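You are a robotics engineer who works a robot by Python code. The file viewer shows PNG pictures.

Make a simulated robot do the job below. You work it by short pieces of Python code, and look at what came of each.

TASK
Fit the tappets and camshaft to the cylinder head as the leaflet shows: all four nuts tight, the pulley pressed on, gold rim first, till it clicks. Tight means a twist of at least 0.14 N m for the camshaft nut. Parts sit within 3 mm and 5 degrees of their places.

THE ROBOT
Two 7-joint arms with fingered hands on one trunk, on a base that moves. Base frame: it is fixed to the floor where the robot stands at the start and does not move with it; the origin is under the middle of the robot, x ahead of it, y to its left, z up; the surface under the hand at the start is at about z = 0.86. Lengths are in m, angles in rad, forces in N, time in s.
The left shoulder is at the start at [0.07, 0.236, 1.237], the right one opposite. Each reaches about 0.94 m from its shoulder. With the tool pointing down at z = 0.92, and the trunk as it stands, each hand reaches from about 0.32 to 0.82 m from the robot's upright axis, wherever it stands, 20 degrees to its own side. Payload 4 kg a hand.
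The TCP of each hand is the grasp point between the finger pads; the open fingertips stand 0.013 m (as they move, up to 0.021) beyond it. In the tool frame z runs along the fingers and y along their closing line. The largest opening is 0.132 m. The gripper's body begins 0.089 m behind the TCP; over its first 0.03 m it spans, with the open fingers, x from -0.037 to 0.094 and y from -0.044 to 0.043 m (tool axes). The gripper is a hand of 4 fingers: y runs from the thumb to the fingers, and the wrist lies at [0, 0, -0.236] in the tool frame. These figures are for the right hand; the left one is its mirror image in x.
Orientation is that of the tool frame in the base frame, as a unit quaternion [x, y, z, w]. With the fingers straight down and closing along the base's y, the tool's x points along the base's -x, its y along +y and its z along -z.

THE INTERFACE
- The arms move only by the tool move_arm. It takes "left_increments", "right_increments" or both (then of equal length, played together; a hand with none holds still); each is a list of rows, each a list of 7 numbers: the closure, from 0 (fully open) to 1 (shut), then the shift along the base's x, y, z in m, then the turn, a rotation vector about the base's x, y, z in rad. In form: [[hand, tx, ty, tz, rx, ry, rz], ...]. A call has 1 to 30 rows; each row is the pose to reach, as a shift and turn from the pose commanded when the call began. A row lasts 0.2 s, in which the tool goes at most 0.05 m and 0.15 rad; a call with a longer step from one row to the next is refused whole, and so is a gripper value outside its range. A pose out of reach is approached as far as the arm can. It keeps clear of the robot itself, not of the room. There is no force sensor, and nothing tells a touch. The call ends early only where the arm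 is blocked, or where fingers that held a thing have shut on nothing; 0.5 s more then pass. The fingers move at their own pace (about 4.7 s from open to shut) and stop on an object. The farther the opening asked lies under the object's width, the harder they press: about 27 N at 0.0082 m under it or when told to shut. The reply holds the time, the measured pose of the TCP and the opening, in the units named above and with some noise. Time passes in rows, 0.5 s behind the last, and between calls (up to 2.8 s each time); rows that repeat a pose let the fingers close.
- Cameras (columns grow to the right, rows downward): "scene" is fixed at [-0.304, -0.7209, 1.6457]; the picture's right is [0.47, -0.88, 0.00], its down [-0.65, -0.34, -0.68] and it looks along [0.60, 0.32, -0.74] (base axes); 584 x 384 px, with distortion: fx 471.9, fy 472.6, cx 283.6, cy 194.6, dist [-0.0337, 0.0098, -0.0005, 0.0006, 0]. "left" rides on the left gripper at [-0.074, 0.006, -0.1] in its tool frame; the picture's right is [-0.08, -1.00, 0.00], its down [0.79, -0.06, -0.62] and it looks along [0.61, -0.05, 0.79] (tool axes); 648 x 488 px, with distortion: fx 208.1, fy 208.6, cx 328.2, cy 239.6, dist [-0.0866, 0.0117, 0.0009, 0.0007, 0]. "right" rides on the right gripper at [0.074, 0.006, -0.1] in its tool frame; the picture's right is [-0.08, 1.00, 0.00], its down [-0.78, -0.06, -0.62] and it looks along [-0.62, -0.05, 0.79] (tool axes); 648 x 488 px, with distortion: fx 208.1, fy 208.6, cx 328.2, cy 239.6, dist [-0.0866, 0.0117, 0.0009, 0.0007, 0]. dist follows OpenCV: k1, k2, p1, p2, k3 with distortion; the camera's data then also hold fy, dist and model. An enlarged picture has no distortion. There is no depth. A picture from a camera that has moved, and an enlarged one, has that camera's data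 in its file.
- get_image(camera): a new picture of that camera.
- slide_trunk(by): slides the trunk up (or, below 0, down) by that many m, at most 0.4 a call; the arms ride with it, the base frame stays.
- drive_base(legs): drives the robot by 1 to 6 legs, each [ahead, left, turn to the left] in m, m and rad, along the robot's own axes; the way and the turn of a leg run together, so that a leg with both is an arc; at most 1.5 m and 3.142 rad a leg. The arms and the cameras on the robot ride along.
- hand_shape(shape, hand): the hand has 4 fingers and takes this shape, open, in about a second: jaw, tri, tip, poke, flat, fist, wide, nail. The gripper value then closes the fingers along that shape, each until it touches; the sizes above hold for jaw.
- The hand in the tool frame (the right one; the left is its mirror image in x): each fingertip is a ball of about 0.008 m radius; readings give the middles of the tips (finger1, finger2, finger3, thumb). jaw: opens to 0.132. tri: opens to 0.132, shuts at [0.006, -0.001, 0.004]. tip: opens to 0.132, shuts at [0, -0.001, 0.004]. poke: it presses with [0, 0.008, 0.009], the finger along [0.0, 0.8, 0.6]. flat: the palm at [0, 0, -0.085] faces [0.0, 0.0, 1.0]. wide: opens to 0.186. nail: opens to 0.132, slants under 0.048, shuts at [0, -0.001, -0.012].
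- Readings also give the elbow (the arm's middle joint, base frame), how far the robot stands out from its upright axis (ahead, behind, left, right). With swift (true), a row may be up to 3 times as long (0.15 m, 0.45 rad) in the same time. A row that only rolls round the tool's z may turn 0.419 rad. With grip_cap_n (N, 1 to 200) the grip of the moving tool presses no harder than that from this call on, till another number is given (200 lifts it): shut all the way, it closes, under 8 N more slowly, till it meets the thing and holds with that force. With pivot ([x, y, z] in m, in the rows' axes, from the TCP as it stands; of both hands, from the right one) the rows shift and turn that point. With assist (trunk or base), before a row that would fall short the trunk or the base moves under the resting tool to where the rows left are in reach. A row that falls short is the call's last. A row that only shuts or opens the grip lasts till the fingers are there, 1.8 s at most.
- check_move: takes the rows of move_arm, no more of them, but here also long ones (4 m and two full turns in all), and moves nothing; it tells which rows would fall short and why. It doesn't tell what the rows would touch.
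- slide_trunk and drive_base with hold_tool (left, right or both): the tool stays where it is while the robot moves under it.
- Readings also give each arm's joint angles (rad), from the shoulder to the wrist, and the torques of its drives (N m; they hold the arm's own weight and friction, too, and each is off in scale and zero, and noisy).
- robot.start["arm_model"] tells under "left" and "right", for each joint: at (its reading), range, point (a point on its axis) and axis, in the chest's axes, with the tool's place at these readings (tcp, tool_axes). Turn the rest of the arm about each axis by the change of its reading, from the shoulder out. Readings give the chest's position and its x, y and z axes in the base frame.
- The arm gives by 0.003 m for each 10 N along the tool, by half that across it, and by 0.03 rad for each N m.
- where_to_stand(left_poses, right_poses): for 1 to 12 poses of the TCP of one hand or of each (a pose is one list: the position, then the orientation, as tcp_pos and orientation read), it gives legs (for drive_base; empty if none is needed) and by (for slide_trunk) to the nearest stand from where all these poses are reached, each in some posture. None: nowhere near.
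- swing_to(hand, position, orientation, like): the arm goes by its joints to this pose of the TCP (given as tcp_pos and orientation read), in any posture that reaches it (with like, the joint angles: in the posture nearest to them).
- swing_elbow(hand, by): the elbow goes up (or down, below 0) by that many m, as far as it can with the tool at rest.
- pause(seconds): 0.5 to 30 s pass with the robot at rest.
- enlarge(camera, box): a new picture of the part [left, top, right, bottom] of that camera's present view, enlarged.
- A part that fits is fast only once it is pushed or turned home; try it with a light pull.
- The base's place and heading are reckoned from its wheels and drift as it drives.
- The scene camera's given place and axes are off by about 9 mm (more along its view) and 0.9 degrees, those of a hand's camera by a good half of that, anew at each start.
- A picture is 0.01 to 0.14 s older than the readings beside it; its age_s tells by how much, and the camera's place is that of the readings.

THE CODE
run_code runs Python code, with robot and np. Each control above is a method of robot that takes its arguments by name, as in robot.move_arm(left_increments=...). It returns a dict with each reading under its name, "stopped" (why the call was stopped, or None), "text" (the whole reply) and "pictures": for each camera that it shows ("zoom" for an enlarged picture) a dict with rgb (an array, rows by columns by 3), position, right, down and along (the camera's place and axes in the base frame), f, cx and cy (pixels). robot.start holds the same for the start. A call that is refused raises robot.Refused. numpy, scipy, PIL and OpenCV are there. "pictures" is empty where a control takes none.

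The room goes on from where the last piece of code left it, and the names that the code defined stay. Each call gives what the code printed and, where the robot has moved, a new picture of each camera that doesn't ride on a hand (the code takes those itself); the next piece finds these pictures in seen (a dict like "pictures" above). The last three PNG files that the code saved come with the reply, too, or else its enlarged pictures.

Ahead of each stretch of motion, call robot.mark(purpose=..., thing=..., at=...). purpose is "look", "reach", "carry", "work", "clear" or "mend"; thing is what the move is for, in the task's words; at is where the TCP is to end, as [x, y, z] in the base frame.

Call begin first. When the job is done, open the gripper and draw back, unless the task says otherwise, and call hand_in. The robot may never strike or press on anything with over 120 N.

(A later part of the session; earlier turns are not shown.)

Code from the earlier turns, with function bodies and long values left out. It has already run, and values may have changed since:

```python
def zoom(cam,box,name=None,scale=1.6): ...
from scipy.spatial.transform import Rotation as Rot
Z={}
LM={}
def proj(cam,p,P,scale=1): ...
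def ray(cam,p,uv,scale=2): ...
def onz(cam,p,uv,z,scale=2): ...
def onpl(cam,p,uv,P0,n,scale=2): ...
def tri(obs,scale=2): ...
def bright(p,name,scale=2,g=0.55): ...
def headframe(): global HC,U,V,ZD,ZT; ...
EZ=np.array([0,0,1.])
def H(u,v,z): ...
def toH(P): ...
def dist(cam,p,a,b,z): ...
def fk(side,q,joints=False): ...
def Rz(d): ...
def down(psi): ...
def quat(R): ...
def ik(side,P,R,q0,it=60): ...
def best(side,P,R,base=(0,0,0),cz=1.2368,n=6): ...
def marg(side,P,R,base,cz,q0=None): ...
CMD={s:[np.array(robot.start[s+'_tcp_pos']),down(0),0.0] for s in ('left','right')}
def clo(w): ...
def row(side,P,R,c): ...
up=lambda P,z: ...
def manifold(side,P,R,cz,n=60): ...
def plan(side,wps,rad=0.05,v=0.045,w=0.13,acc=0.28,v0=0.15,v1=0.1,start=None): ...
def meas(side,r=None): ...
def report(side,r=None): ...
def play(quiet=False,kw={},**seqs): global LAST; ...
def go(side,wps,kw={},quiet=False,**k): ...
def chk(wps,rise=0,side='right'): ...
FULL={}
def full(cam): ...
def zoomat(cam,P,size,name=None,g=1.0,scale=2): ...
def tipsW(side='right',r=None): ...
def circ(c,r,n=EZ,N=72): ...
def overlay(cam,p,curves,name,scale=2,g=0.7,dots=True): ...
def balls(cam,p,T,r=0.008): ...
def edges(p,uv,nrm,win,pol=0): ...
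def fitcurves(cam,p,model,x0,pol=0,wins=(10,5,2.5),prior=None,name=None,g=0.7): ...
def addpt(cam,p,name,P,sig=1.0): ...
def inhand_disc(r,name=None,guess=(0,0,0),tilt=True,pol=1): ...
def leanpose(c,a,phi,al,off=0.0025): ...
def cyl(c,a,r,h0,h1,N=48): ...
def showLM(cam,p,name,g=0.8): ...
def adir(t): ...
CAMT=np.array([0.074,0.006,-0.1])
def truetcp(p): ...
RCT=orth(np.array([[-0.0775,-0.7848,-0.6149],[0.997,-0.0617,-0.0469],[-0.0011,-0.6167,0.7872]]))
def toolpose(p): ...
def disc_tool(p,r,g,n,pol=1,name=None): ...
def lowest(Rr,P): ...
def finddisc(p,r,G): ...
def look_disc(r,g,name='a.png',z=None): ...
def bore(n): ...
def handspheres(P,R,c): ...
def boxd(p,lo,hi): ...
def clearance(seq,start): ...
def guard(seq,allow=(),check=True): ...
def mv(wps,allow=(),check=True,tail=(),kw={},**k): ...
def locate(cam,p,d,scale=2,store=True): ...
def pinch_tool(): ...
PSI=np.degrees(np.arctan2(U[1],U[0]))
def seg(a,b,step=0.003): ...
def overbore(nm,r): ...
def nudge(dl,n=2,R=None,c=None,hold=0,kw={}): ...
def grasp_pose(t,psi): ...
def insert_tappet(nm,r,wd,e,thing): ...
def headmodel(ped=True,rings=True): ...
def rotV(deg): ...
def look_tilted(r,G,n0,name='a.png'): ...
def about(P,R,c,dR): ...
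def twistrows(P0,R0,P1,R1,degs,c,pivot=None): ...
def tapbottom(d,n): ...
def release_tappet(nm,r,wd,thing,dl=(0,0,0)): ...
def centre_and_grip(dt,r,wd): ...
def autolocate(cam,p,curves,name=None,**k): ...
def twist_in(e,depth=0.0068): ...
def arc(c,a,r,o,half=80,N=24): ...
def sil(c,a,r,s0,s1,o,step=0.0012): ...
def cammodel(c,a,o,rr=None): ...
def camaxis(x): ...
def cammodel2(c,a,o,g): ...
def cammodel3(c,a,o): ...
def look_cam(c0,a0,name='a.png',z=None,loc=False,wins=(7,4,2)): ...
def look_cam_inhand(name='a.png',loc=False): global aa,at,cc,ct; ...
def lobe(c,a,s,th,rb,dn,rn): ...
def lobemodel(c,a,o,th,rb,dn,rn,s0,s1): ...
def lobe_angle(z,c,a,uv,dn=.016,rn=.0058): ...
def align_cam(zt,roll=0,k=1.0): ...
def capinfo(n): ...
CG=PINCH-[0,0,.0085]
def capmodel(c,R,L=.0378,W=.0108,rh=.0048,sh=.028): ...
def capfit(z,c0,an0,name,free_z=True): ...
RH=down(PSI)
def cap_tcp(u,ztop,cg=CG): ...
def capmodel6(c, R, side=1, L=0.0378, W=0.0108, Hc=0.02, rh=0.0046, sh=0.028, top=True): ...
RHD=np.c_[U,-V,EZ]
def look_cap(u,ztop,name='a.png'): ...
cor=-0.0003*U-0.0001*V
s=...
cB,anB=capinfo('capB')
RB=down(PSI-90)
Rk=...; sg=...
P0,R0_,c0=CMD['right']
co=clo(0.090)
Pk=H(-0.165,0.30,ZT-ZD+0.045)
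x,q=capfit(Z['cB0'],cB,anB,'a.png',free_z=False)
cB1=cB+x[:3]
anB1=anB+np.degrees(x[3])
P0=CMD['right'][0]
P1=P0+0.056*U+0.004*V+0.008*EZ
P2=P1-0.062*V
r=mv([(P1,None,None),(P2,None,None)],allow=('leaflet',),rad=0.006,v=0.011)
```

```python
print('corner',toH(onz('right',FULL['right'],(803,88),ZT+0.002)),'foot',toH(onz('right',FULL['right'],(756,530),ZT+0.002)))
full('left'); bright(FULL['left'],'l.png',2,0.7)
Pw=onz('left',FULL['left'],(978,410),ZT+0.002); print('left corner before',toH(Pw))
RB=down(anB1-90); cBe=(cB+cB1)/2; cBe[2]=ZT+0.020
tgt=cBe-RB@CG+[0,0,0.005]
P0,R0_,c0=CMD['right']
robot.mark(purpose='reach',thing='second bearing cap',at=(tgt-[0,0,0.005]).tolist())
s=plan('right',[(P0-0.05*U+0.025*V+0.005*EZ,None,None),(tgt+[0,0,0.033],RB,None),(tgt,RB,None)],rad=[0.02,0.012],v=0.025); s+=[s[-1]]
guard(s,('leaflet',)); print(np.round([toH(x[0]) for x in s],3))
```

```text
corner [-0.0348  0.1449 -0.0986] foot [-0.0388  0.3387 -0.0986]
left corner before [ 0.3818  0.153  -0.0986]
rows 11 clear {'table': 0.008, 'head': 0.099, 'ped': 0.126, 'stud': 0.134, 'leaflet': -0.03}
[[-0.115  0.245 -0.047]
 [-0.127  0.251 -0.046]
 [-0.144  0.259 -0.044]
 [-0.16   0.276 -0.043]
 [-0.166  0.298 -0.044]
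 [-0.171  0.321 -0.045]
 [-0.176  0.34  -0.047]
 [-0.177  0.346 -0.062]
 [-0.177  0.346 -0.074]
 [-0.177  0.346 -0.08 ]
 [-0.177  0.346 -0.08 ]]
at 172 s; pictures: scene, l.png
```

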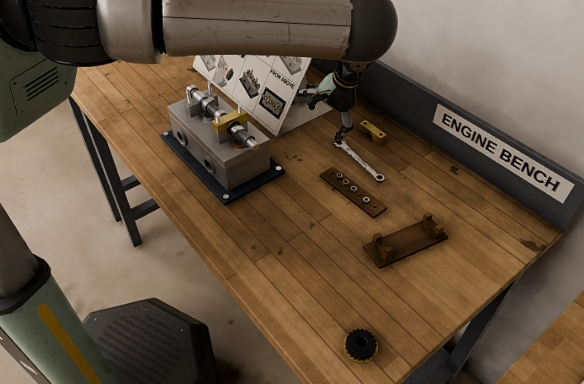

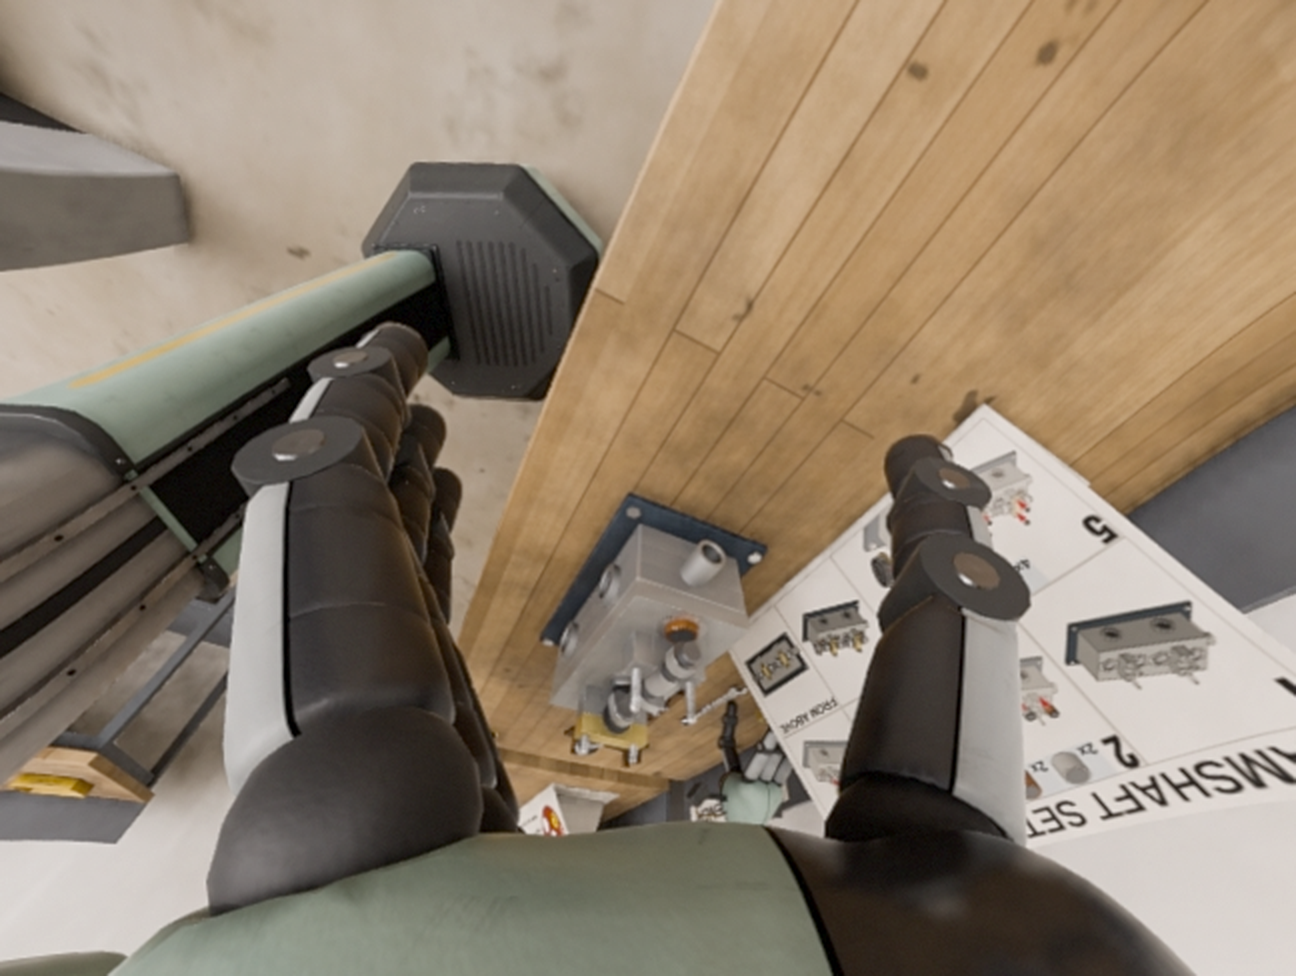

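```python
r=play(right=s)
full('right'); Z['a']=zoomat('right',cBe,0.055)
x,q=capfit(Z['a'],cBe,anB1,'a.png'); print(x,q)
Pt,Rt=toolpose(Z['a']); cfit=cBe+x[:3]
print('cap in tool',Rt.T@(cfit-Pt),'yaw',anB1+np.degrees(x[3]),anB1)
```

```text
right t 174.7 stopped None P [ 0.6459 -0.4584  0.8797] err mm [-0.2 -0.3 -2.8] rot err [ 0.002  -0.0004 -0.0008] w 0.0896
  tips [[0.0233, 0.1034, -0.0121], [0.0001, 0.0526, 0.0052], [-0.0232, 0.0981, -0.008], [0.0, -0.0537, 0.0043]] 
  q [1.379, 0.496, -2.149, 0.503, -1.049, 0.471, 0.618] tq [23.29, 2.02, 1.85, -3.9, 0.04, 0.18, 0.02] chest [0.005, -0.001, 1.3743]
[-0.0015  0.0013  0.0015  0.0042] (0.63, 0.72, 192)
cap in tool [ 0.0009  0.001  -0.0026] yaw 65.57569440145862 65.33363898255885
at 175 s; pictures: scene, a.png
```

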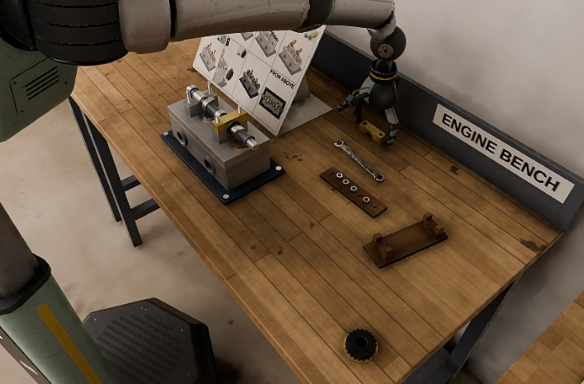

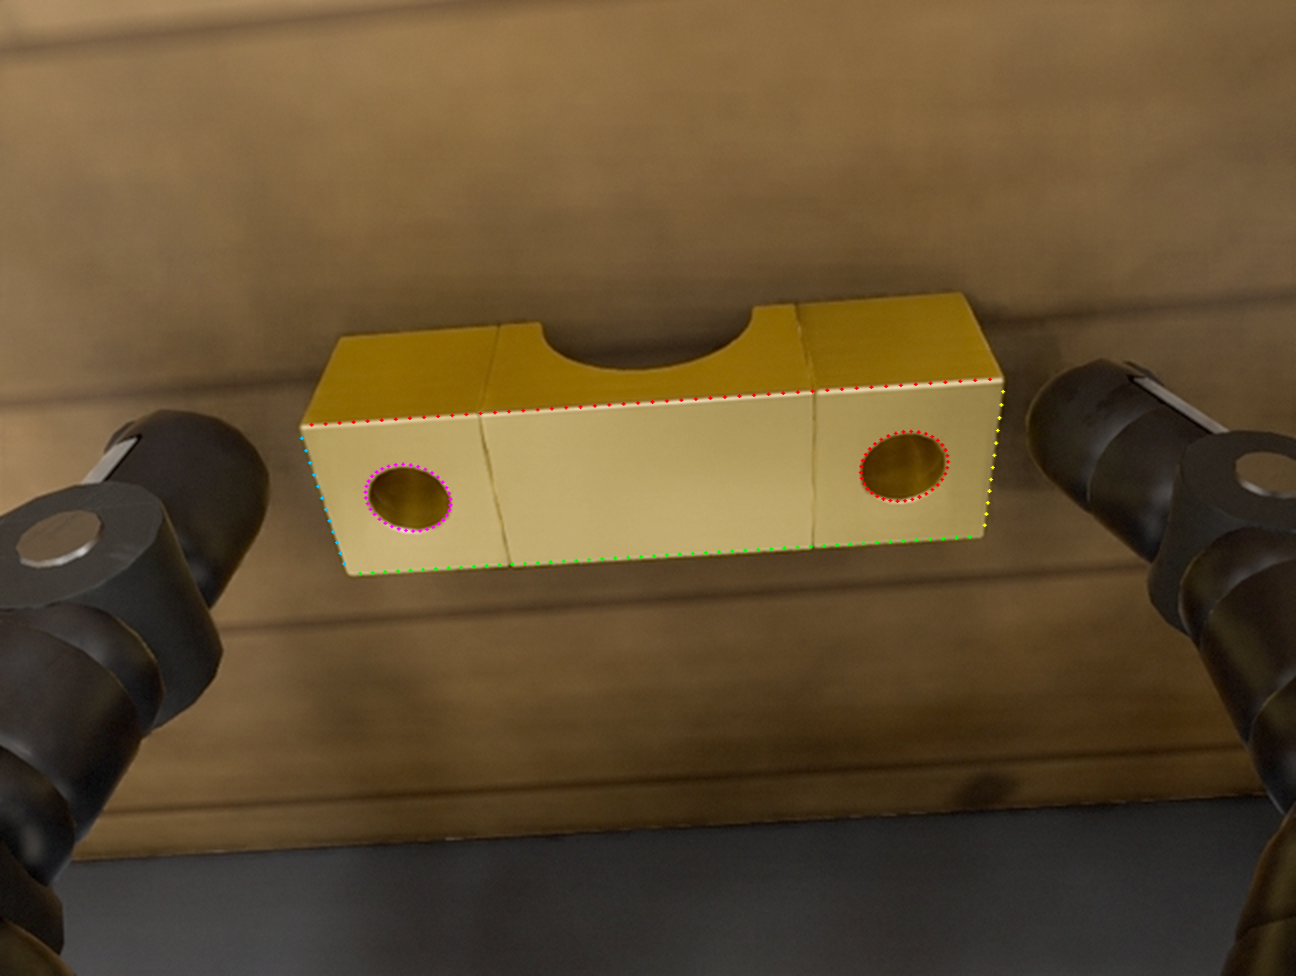

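```python
ct=Rt.T@(cfit-Pt); d=CMD['right'][1]@((ct-[0.0002,-0.0012,-0.0049])*[0.9,0.9,1.0]); print(d)
P0,R0_,c0=CMD['right']; Pg=P0+d
s=[(P0+d*0.5,R0_,clo(0.087)),(Pg,R0_,clo(0.083))]+[(Pg,R0_,clo(0.069))]*3
r=play(right=s)
full('right'); Z['a']=zoomat('right',cBe,0.055)
Pt,Rt=toolpose(Z['a']); c0=Pt+Rt@CG
x,q=capfit(Z['a'],c0,anB1,'a.png'); print(x,q); print('cap in tool',Rt.T@(c0+x[:3]-Pt), 'yaw',anB1+np.degrees(x[3]))
```

```text
[ 0.0003  0.002  -0.0023]
right t 176.7 stopped None P [ 0.6477 -0.4573  0.8776] err mm [ 1.3 -1.2 -2.7] rot err [ 0.002  -0.0004 -0.0008] w 0.071
  tips [[0.0234, 0.088, -0.0015], [0.0001, 0.0411, 0.0043], [-0.023, 0.0829, 0.0013], [0.0002, -0.05, 0.0035]] 
  q [1.374, 0.489, -2.15, 0.494, -1.045, 0.476, 0.621] tq [23.33, 1.94, 1.91, -4.07, 0.06, 0.04, 0.02] chest [0.0052, -0.001, 1.3743]
[-0.0018 -0.0022  0.0005  0.0011] (0.67, 0.77, 192)
cap in tool [ 0.0002 -0.0037 -0.0047] yaw 65.39639354118194
at 177 s; pictures: scene, a.png
```

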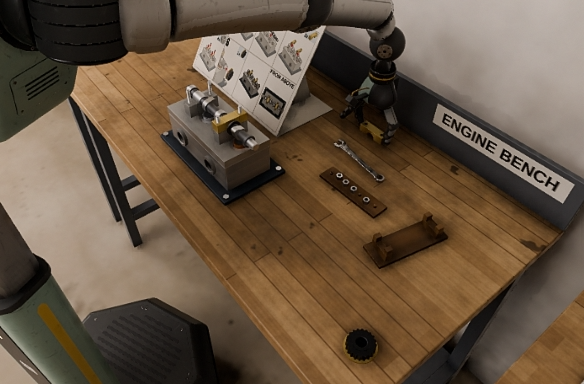

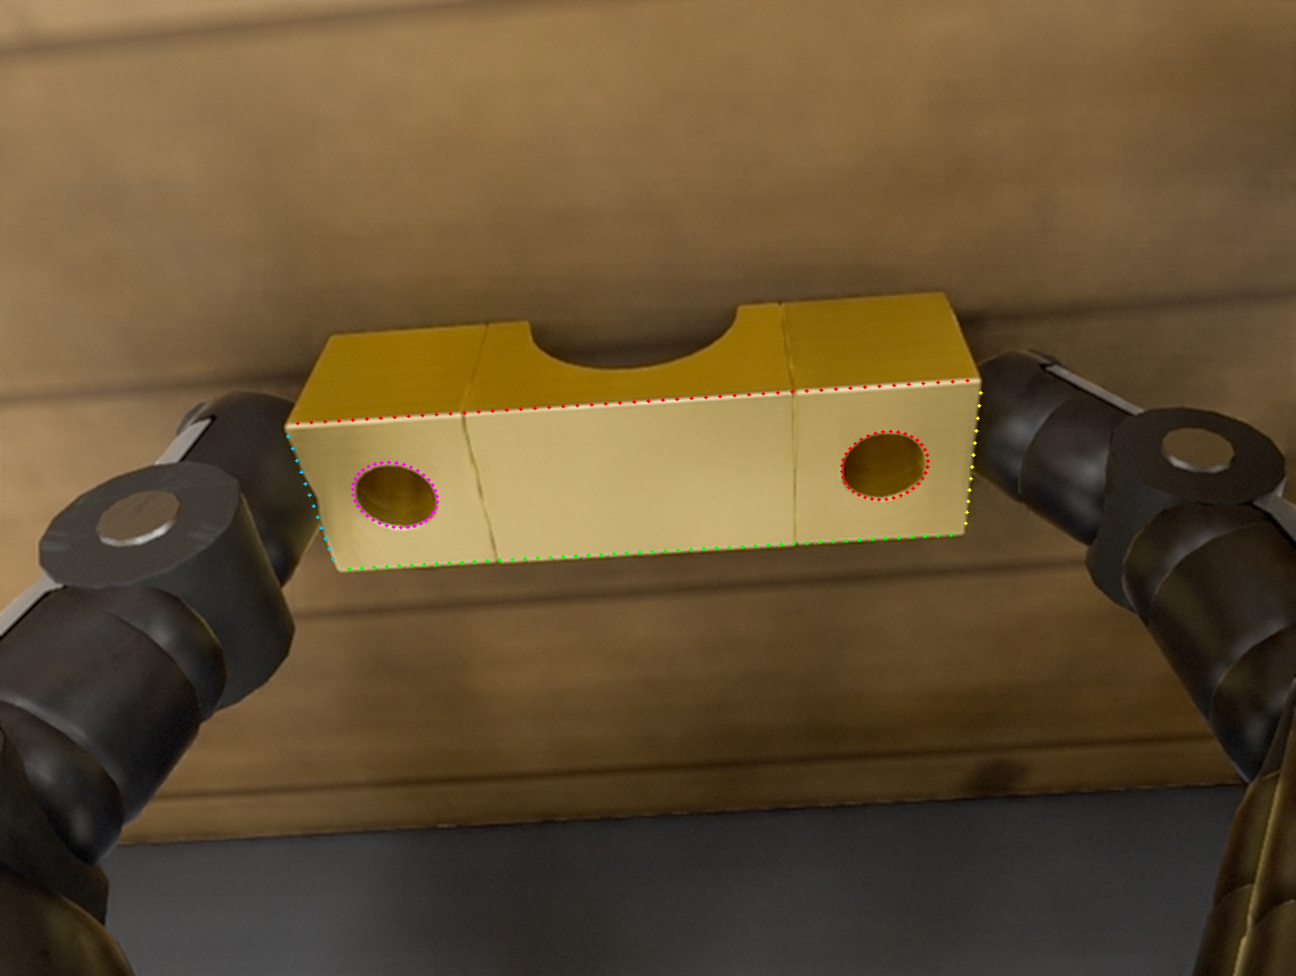

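```python
cgB=np.array([-0.0002,-0.0033,-0.0044])
tgt=cap_tcp(0.0625,0.0975,cgB)+0.0005*U+0.0008*V
robot.mark(purpose='carry',thing='second bearing cap',at=cap_tcp(0.0625,0.0505,cgB).tolist())
Pn=CMD['right'][0]
r=mv([(Pn+[0,0,0.06],None,None),(H(-0.13,0.14,0.10),down(15),None),(tgt+[0,0,0.022]-0.03*U+0.01*V,down(PSI-5),None),(tgt,RH,None)],tail=(clo(0.069),),rad=[0.045,0.08,0.02],allow=())
full('right'); bright(FULL['right'],'f.png',2,0.7)
Z['h']=zoom('right',[170,0,490,330]); print(autolocate('right',Z['h'],headmodel(),'h.png'))
def look_cap(u,ztop,cg,name='a.png'):
    full('right'); z=zoomat('right',H(u,0,ztop-0.01),0.055); Z['a']=z
    Pt,Rt=toolpose(z); c0=Pt+Rt@cg
    mod=lambda x: capmodel6(c0+x[:3],RHD@Rot.from_rotvec(x[3:]).as_matrix(),-1)
    x,q=fitcurves('right',z,mod,np.zeros(6),0,(12,6,3),prior=[.01,.01,.01,.1,.1,.1])
    c=c0+x[:3]; Rc=RHD@Rot.from_rotvec(x[3:]).as_matrix()
    overlay('right',z,mod(x)+[circ(H(u,s*.028,h),0.004,EZ,24) for s in(-1,1) for h in (0.0305,0.0675)],name)
    print('fit',q,'cap top (u,v,z) mm',np.round(1000*toH(c),1),'rot about U,-V,Z deg',np.round(np.degrees(x[3:]),2),'bottom',np.round(1000*toH(c-0.02*Rc[:,2]),1),'in tool',np.round(1000*Rt.T@(c-Pt),1))
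    return c,Rc
c,Rc=look_cap(0.0625,0.0975,cgB)
```

```text
rows 19 clear {'table': 0.01, 'head': 0.078, 'ped': 0.049, 'stud': 0.016, 'leaflet': -0.001}
right t 181.5 stopped None P [ 0.4227 -0.0994  1.0542] err mm [ 0.9  0.3 -1.2] rot err [ 0.0061  0.0016 -0.0025] w 0.0706
  tips [[0.0227, 0.0855, -0.0007], [-0.0005, 0.0395, 0.0052], [-0.023, 0.0829, 0.0013], [0.0005, -0.0493, 0.0045]] 
  q [1.901, 0.468, -1.979, 2.131, -1.196, 0.115, 0.466] tq [17.15, 0.44, 6.8, -1.42, 0.11, 0.08, 0.03] chest [0.0044, 0.0003, 1.3756]
right located [ 0.001   0.0016  0.0007  0.0019 -0.001   0.0006] n 298 inl 0.77
[ 0.001   0.0016  0.0007  0.0019 -0.001   0.0006]
fit (0.86, 0.26, 231) cap top (u,v,z) mm [62.5  1.4 98.6] rot about U,-V,Z deg [ 0.42 -1.03  0.43] bottom [62.9  1.2 78.6] in tool [-0.1 -3.6 -4.3]
at 182 s; pictures: scene, f.png, h.png, a.png
```

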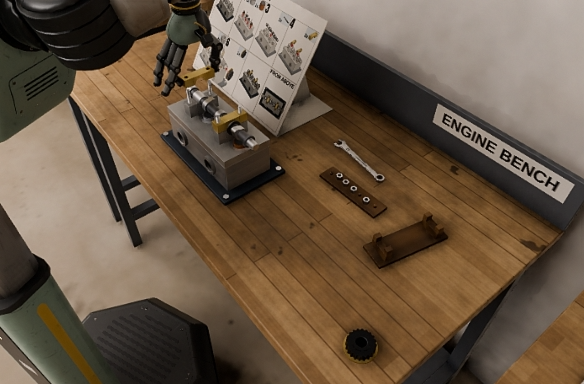

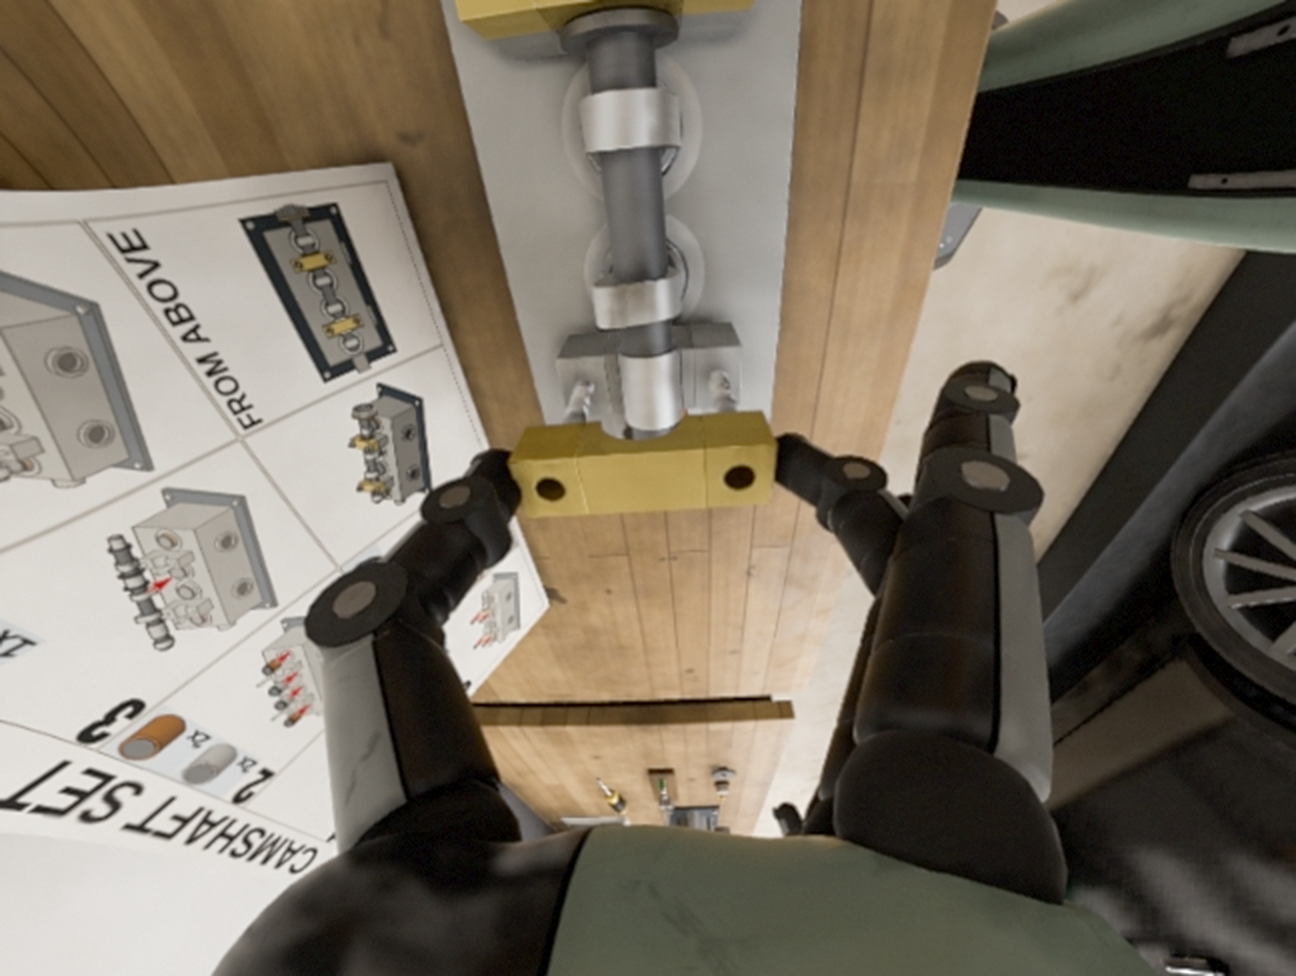

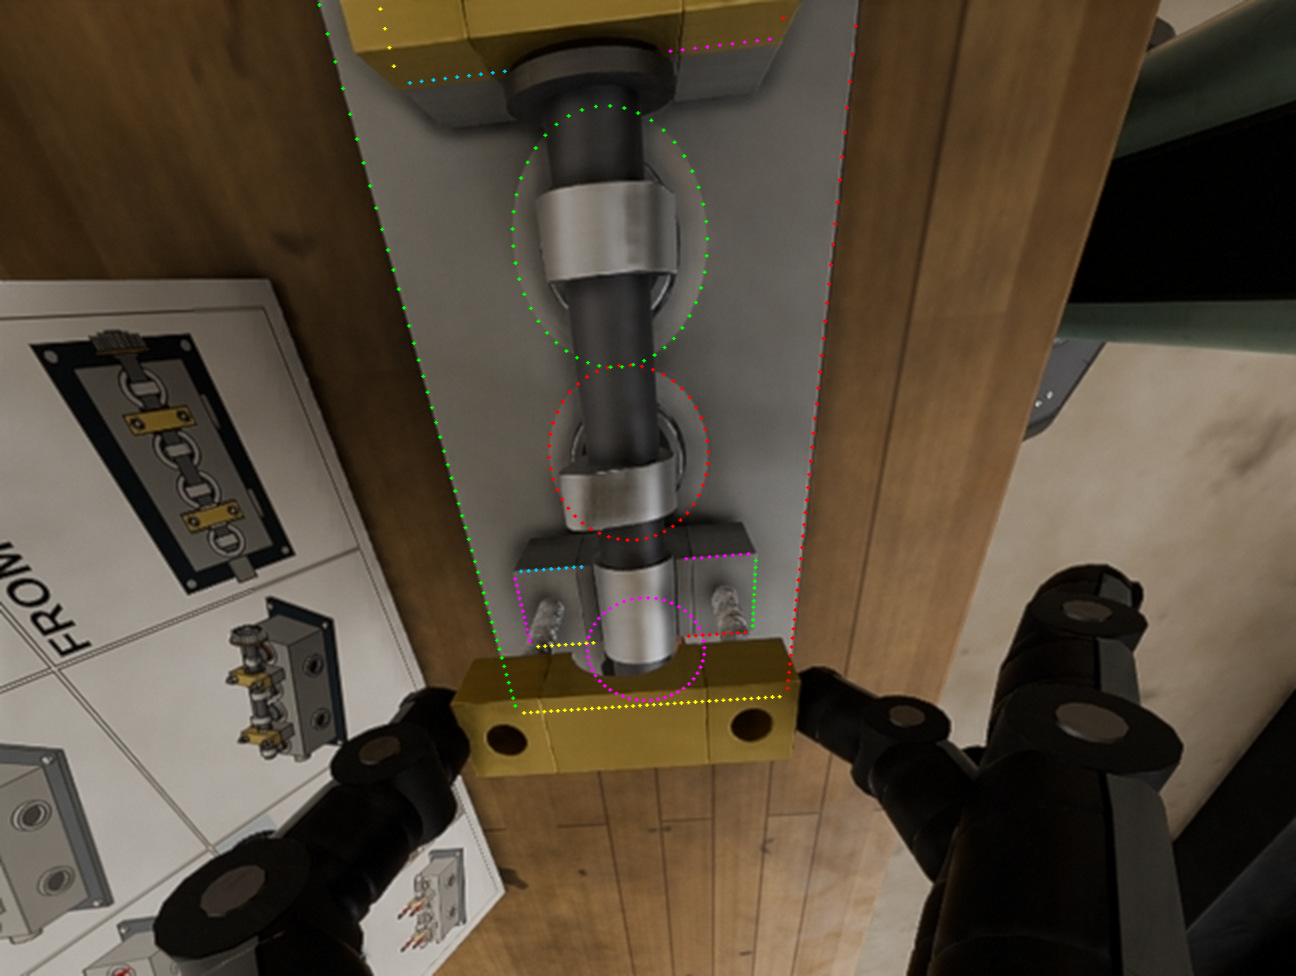

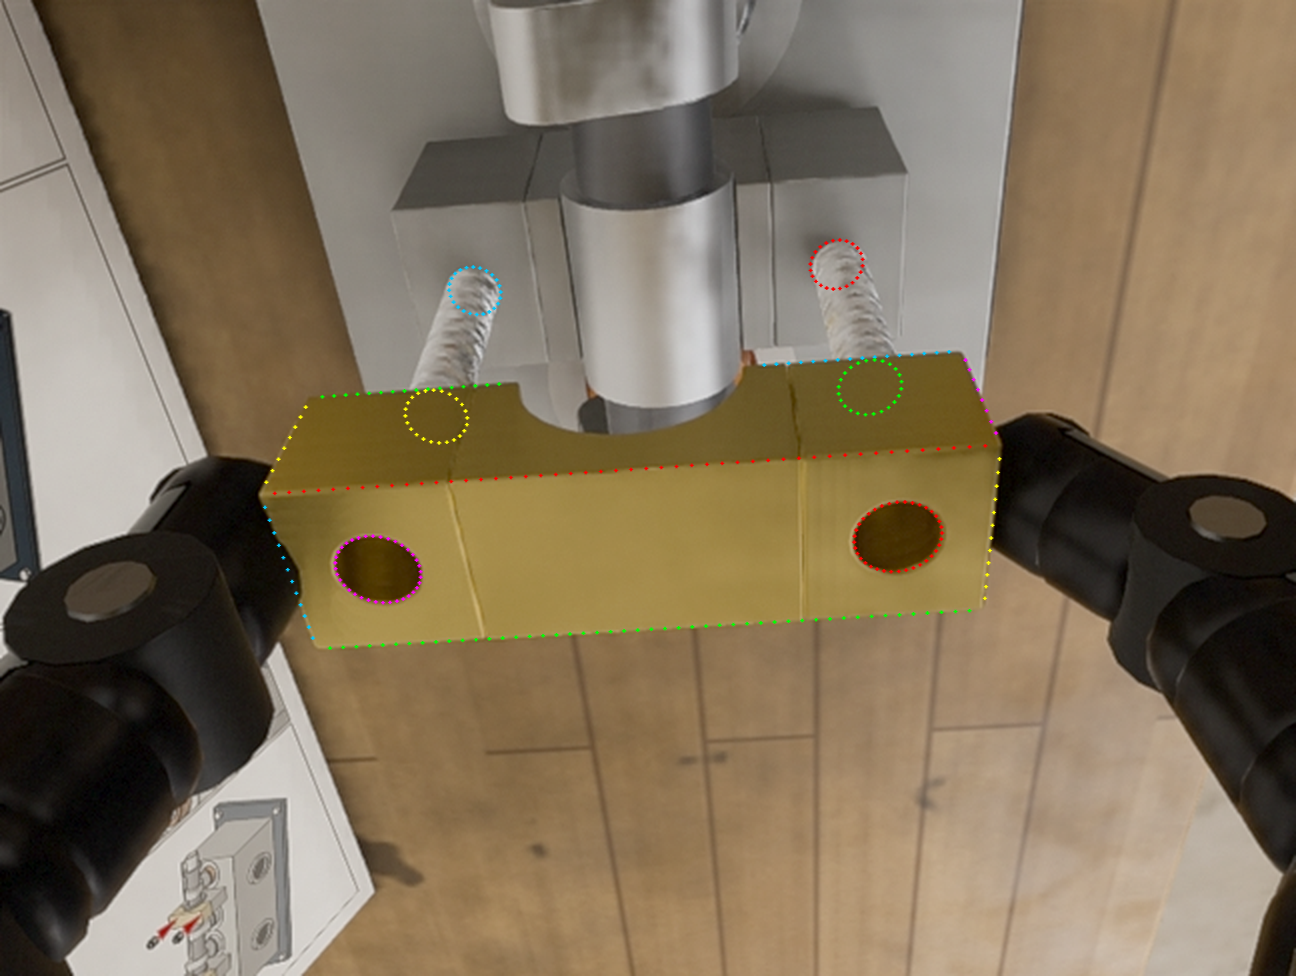

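```python
P0,R0_,c0=CMD['right']; cor=-0.0004*U-0.0012*V; R1_=Rz(-0.35)@Rot.from_rotvec(U*np.radians(-0.3)).as_matrix()@R0_
s=[(P0+cor*min(1,(i+1)/2)-EZ*dz,R1_,c0) for i,dz in enumerate([0.0035,0.007,0.009,0.011,0.013,0.015,0.016,0.016])]
r=play(right=s)
full('right'); Z['h']=zoom('right',[170,0,490,330]); autolocate('right',Z['h'],headmodel())
c,Rc=look_cap(0.0625,0.0825,cgB)
full('left'); Z['l']=zoomat('left',H(0.0625,0,0.06),0.06,'l.png',g=0.7)
```

```text
right t 183.2 stopped None P [ 0.4218 -0.1005  1.0371] err mm [ 1.2 -0.9 -2.3] rot err [0.0082 0.0064 0.0036] w 0.0706
  tips [[0.0227, 0.0855, -0.0007], [-0.0005, 0.0395, 0.0052], [-0.023, 0.0829, 0.0013], [0.0005, -0.0493, 0.0045]] 
  q [1.873, 0.454, -2.014, 2.119, -1.166, 0.075, 0.463] tq [17.6, 0.0, 6.77, -1.23, 0.29, -0.07, 0.0] chest [0.0044, 0.0004, 1.3759]
right located [ 0.0005  0.0021  0.0001  0.0007 -0.0016  0.001 ] n 254 inl 0.76
fit (0.88, 0.27, 235) cap top (u,v,z) mm [63.  -0.2 79.8] rot about U,-V,Z deg [0.13 1.08 0.1 ] bottom [62.6 -0.2 59.8] in tool [-0.3 -3.6 -4.2]
at 183 s; pictures: scene, a.png, l.png
```

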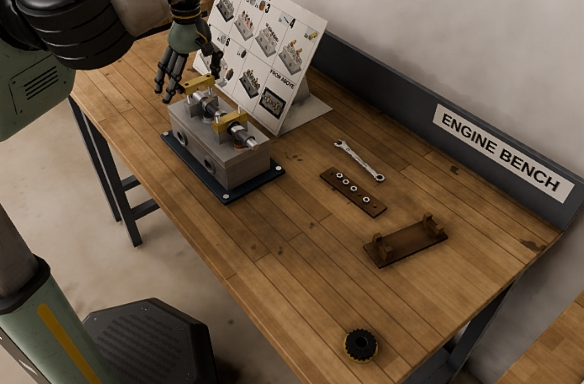

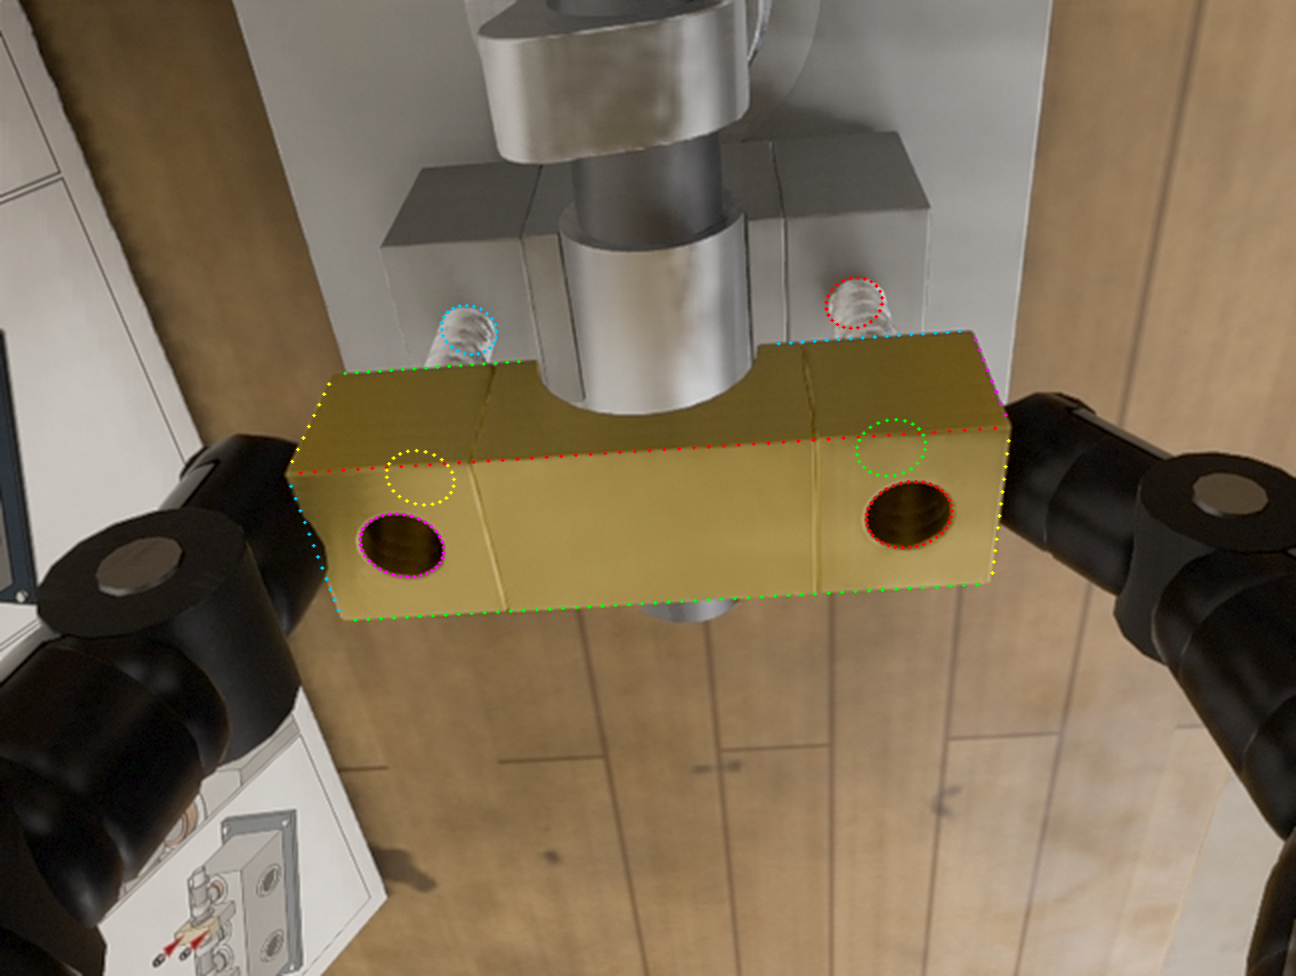

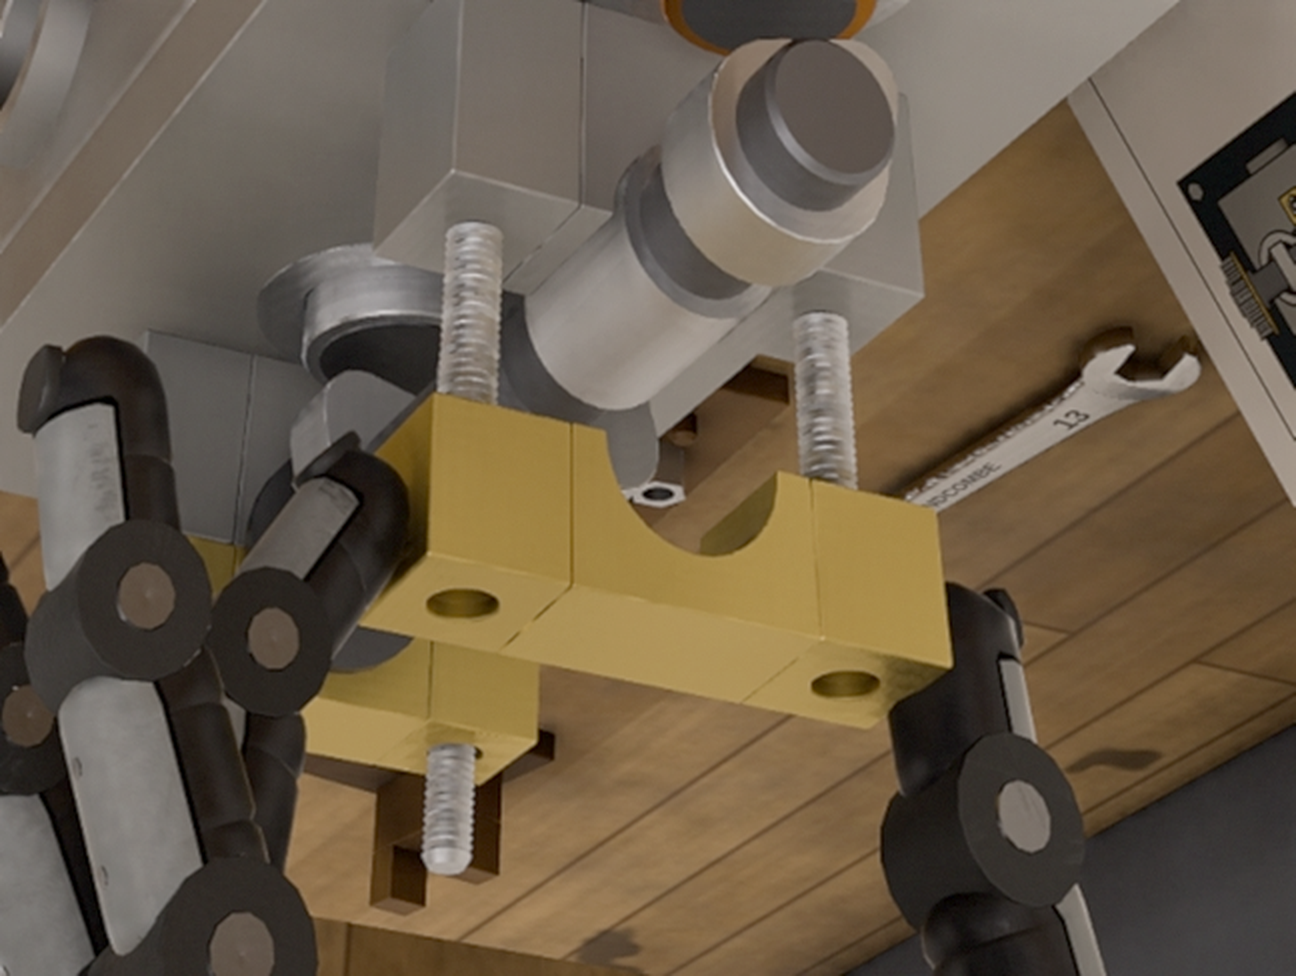

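```python
P0,R0_,c0=CMD['right']; cor=-0.0005*U+0.0001*V
s=[(P0+cor*min(1,(i+1)/2)-EZ*dz,R0_,c0) for i,dz in enumerate([0.003,0.007,0.012,0.017,0.022,0.026,0.029,0.0305,0.0305])]
r=play(right=s)
full('right'); Z['h']=zoom('right',[170,0,490,330]); autolocate('right',Z['h'],headmodel())
c,Rc=look_cap(0.0625,0.05,cgB)
full('left'); Z['l']=zoomat('left',H(0.0625,0,0.05),0.06,'l.png',g=0.7)
```

```text
right t 185.1 stopped None P [ 0.4212 -0.1006  1.0089] err mm [ 0.8 -0.5  0. ] rot err [0.0065 0.0053 0.0036] w 0.0706
  tips [[0.0227, 0.0855, -0.0007], [-0.0005, 0.0395, 0.0052], [-0.023, 0.0829, 0.0013], [0.0005, -0.0493, 0.0045]] 
  q [1.813, 0.442, -2.046, 2.089, -1.14, 0.01, 0.44] tq [17.25, -0.2, 6.08, -0.89, 0.25, 0.03, -0.01] chest [0.004, 0.0005, 1.376]
right located [ 0.0008  0.0021  0.      0.0003 -0.0007  0.0015] n 283 inl 0.69
fit (0.7, 0.43, 219) cap top (u,v,z) mm [62.5 -0.1 51.5] rot about U,-V,Z deg [ 0.01 -0.51  0.11] bottom [62.6 -0.1 31.5] in tool [-0.  -3.5 -4.9]
at 185 s; pictures: scene, a.png, l.png
```

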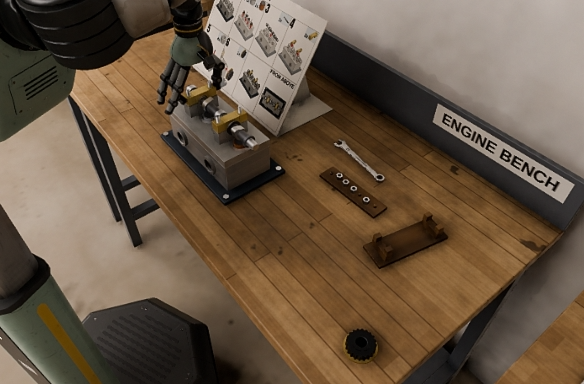

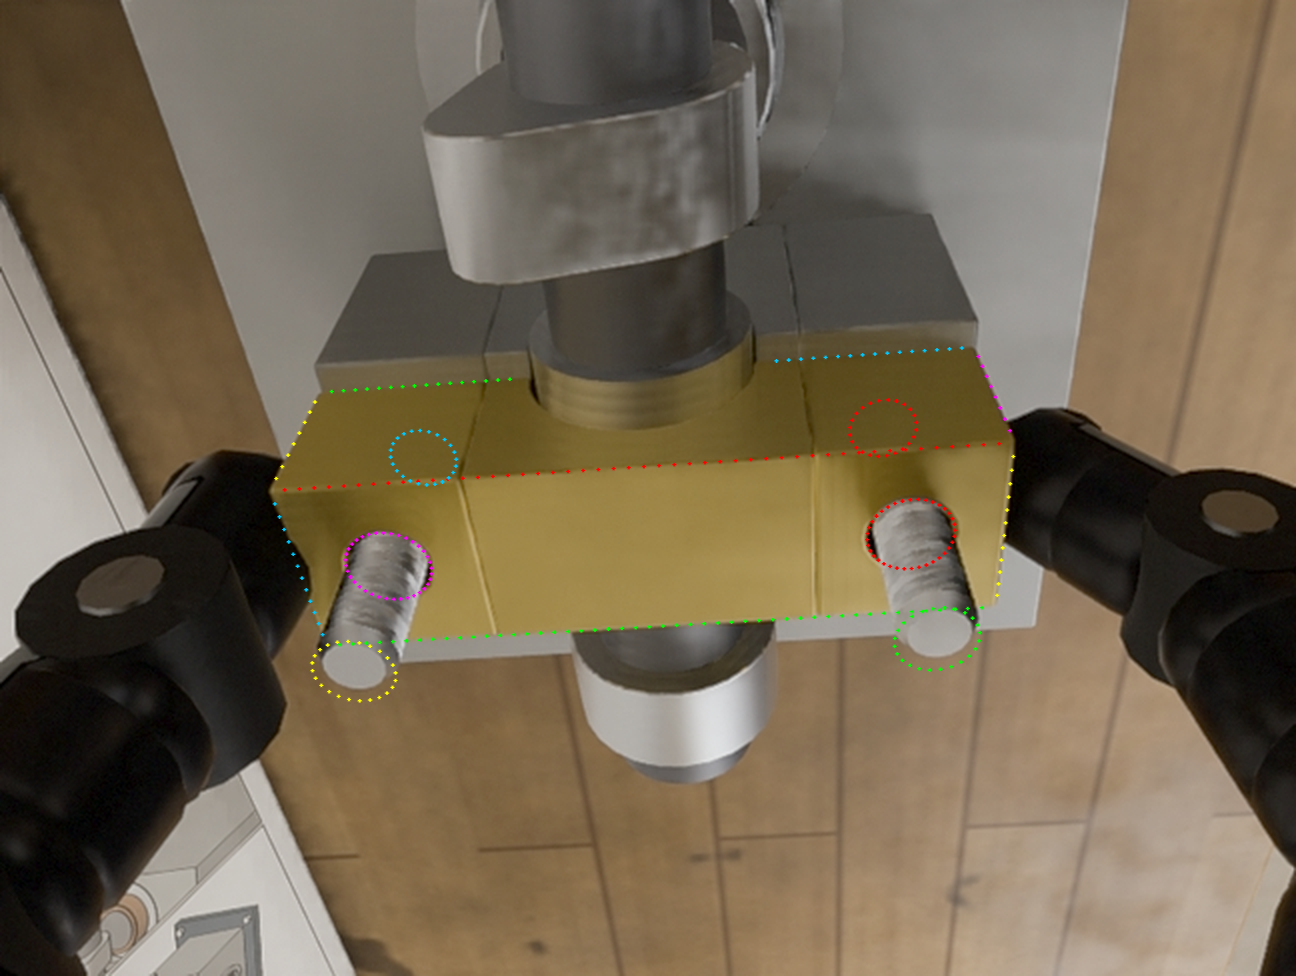

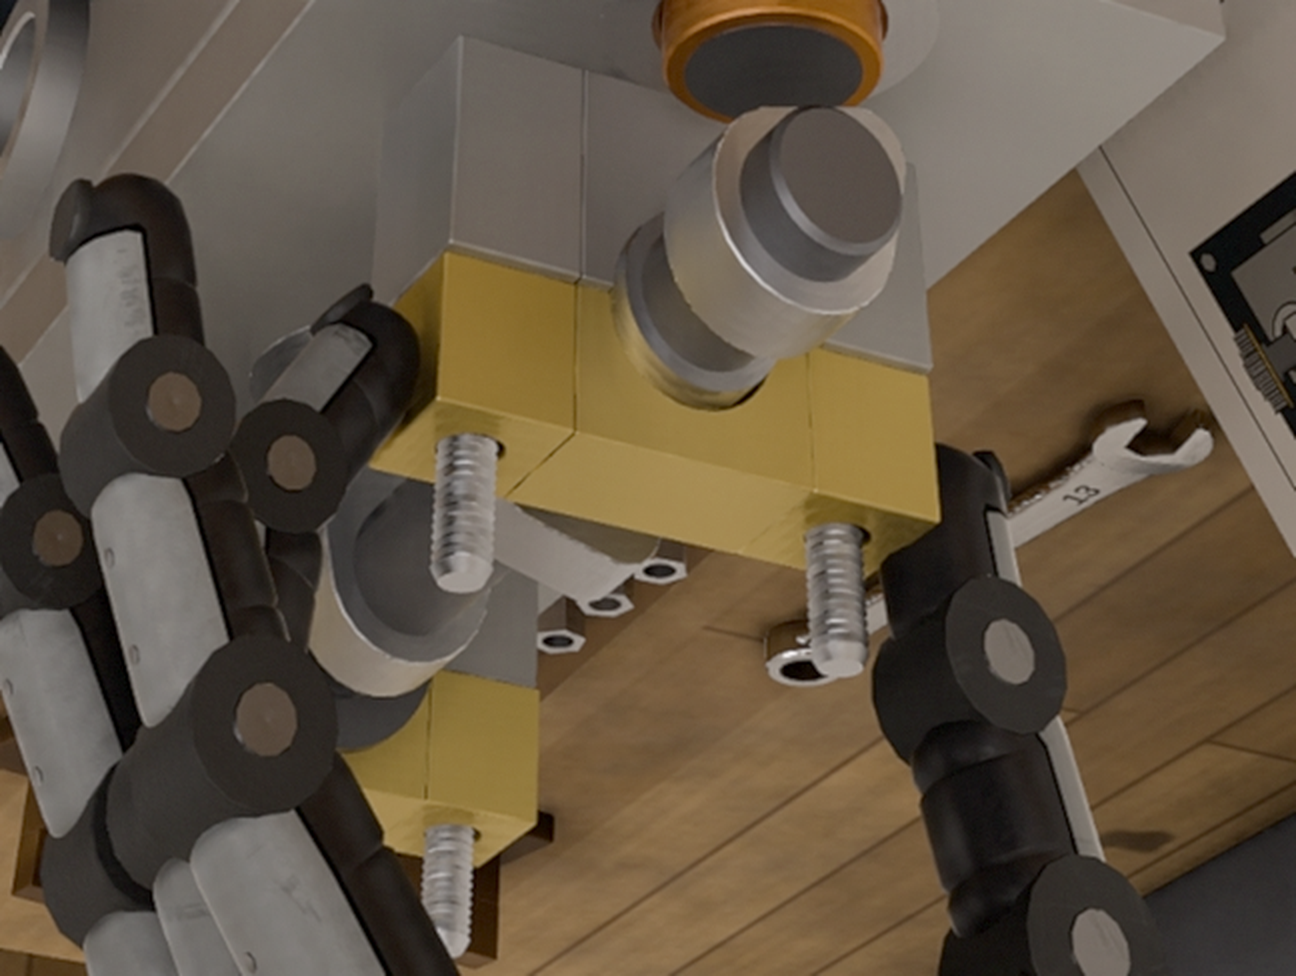

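```python
full('scene')
for k in range(1,5): print(k,np.round(1000*toH(LM['nut%d'%k]),1),LM['nut%d'%k])
nc=np.mean([LM['nut%d'%k] for k in range(1,5)],0)
Z['sn']=zoomat('scene',nc,0.05,'s.png',g=0.8)
Z['sh']=zoomat('scene',H(0,0,0.04),0.11,'s2.png',g=0.8)
print(CAMT,RCT)
```

```text
1 [-247.   165.7  -82.5] [ 0.453  -0.4508  0.8797]
2 [-271.4  162.1  -82.5] [ 0.44   -0.4718  0.8797]
3 [-297.7  161.4  -82.5] [ 0.4289 -0.4956  0.8798]
4 [-338.9  159.3  -82.5] [ 0.4105 -0.5326  0.8797]
[ 0.074  0.006 -0.1  ] [[-0.0775 -0.7848 -0.6149]
 [ 0.997  -0.0617 -0.0469]
 [-0.0011 -0.6167  0.7872]]
at 185 s; pictures: s.png, s2.png
```

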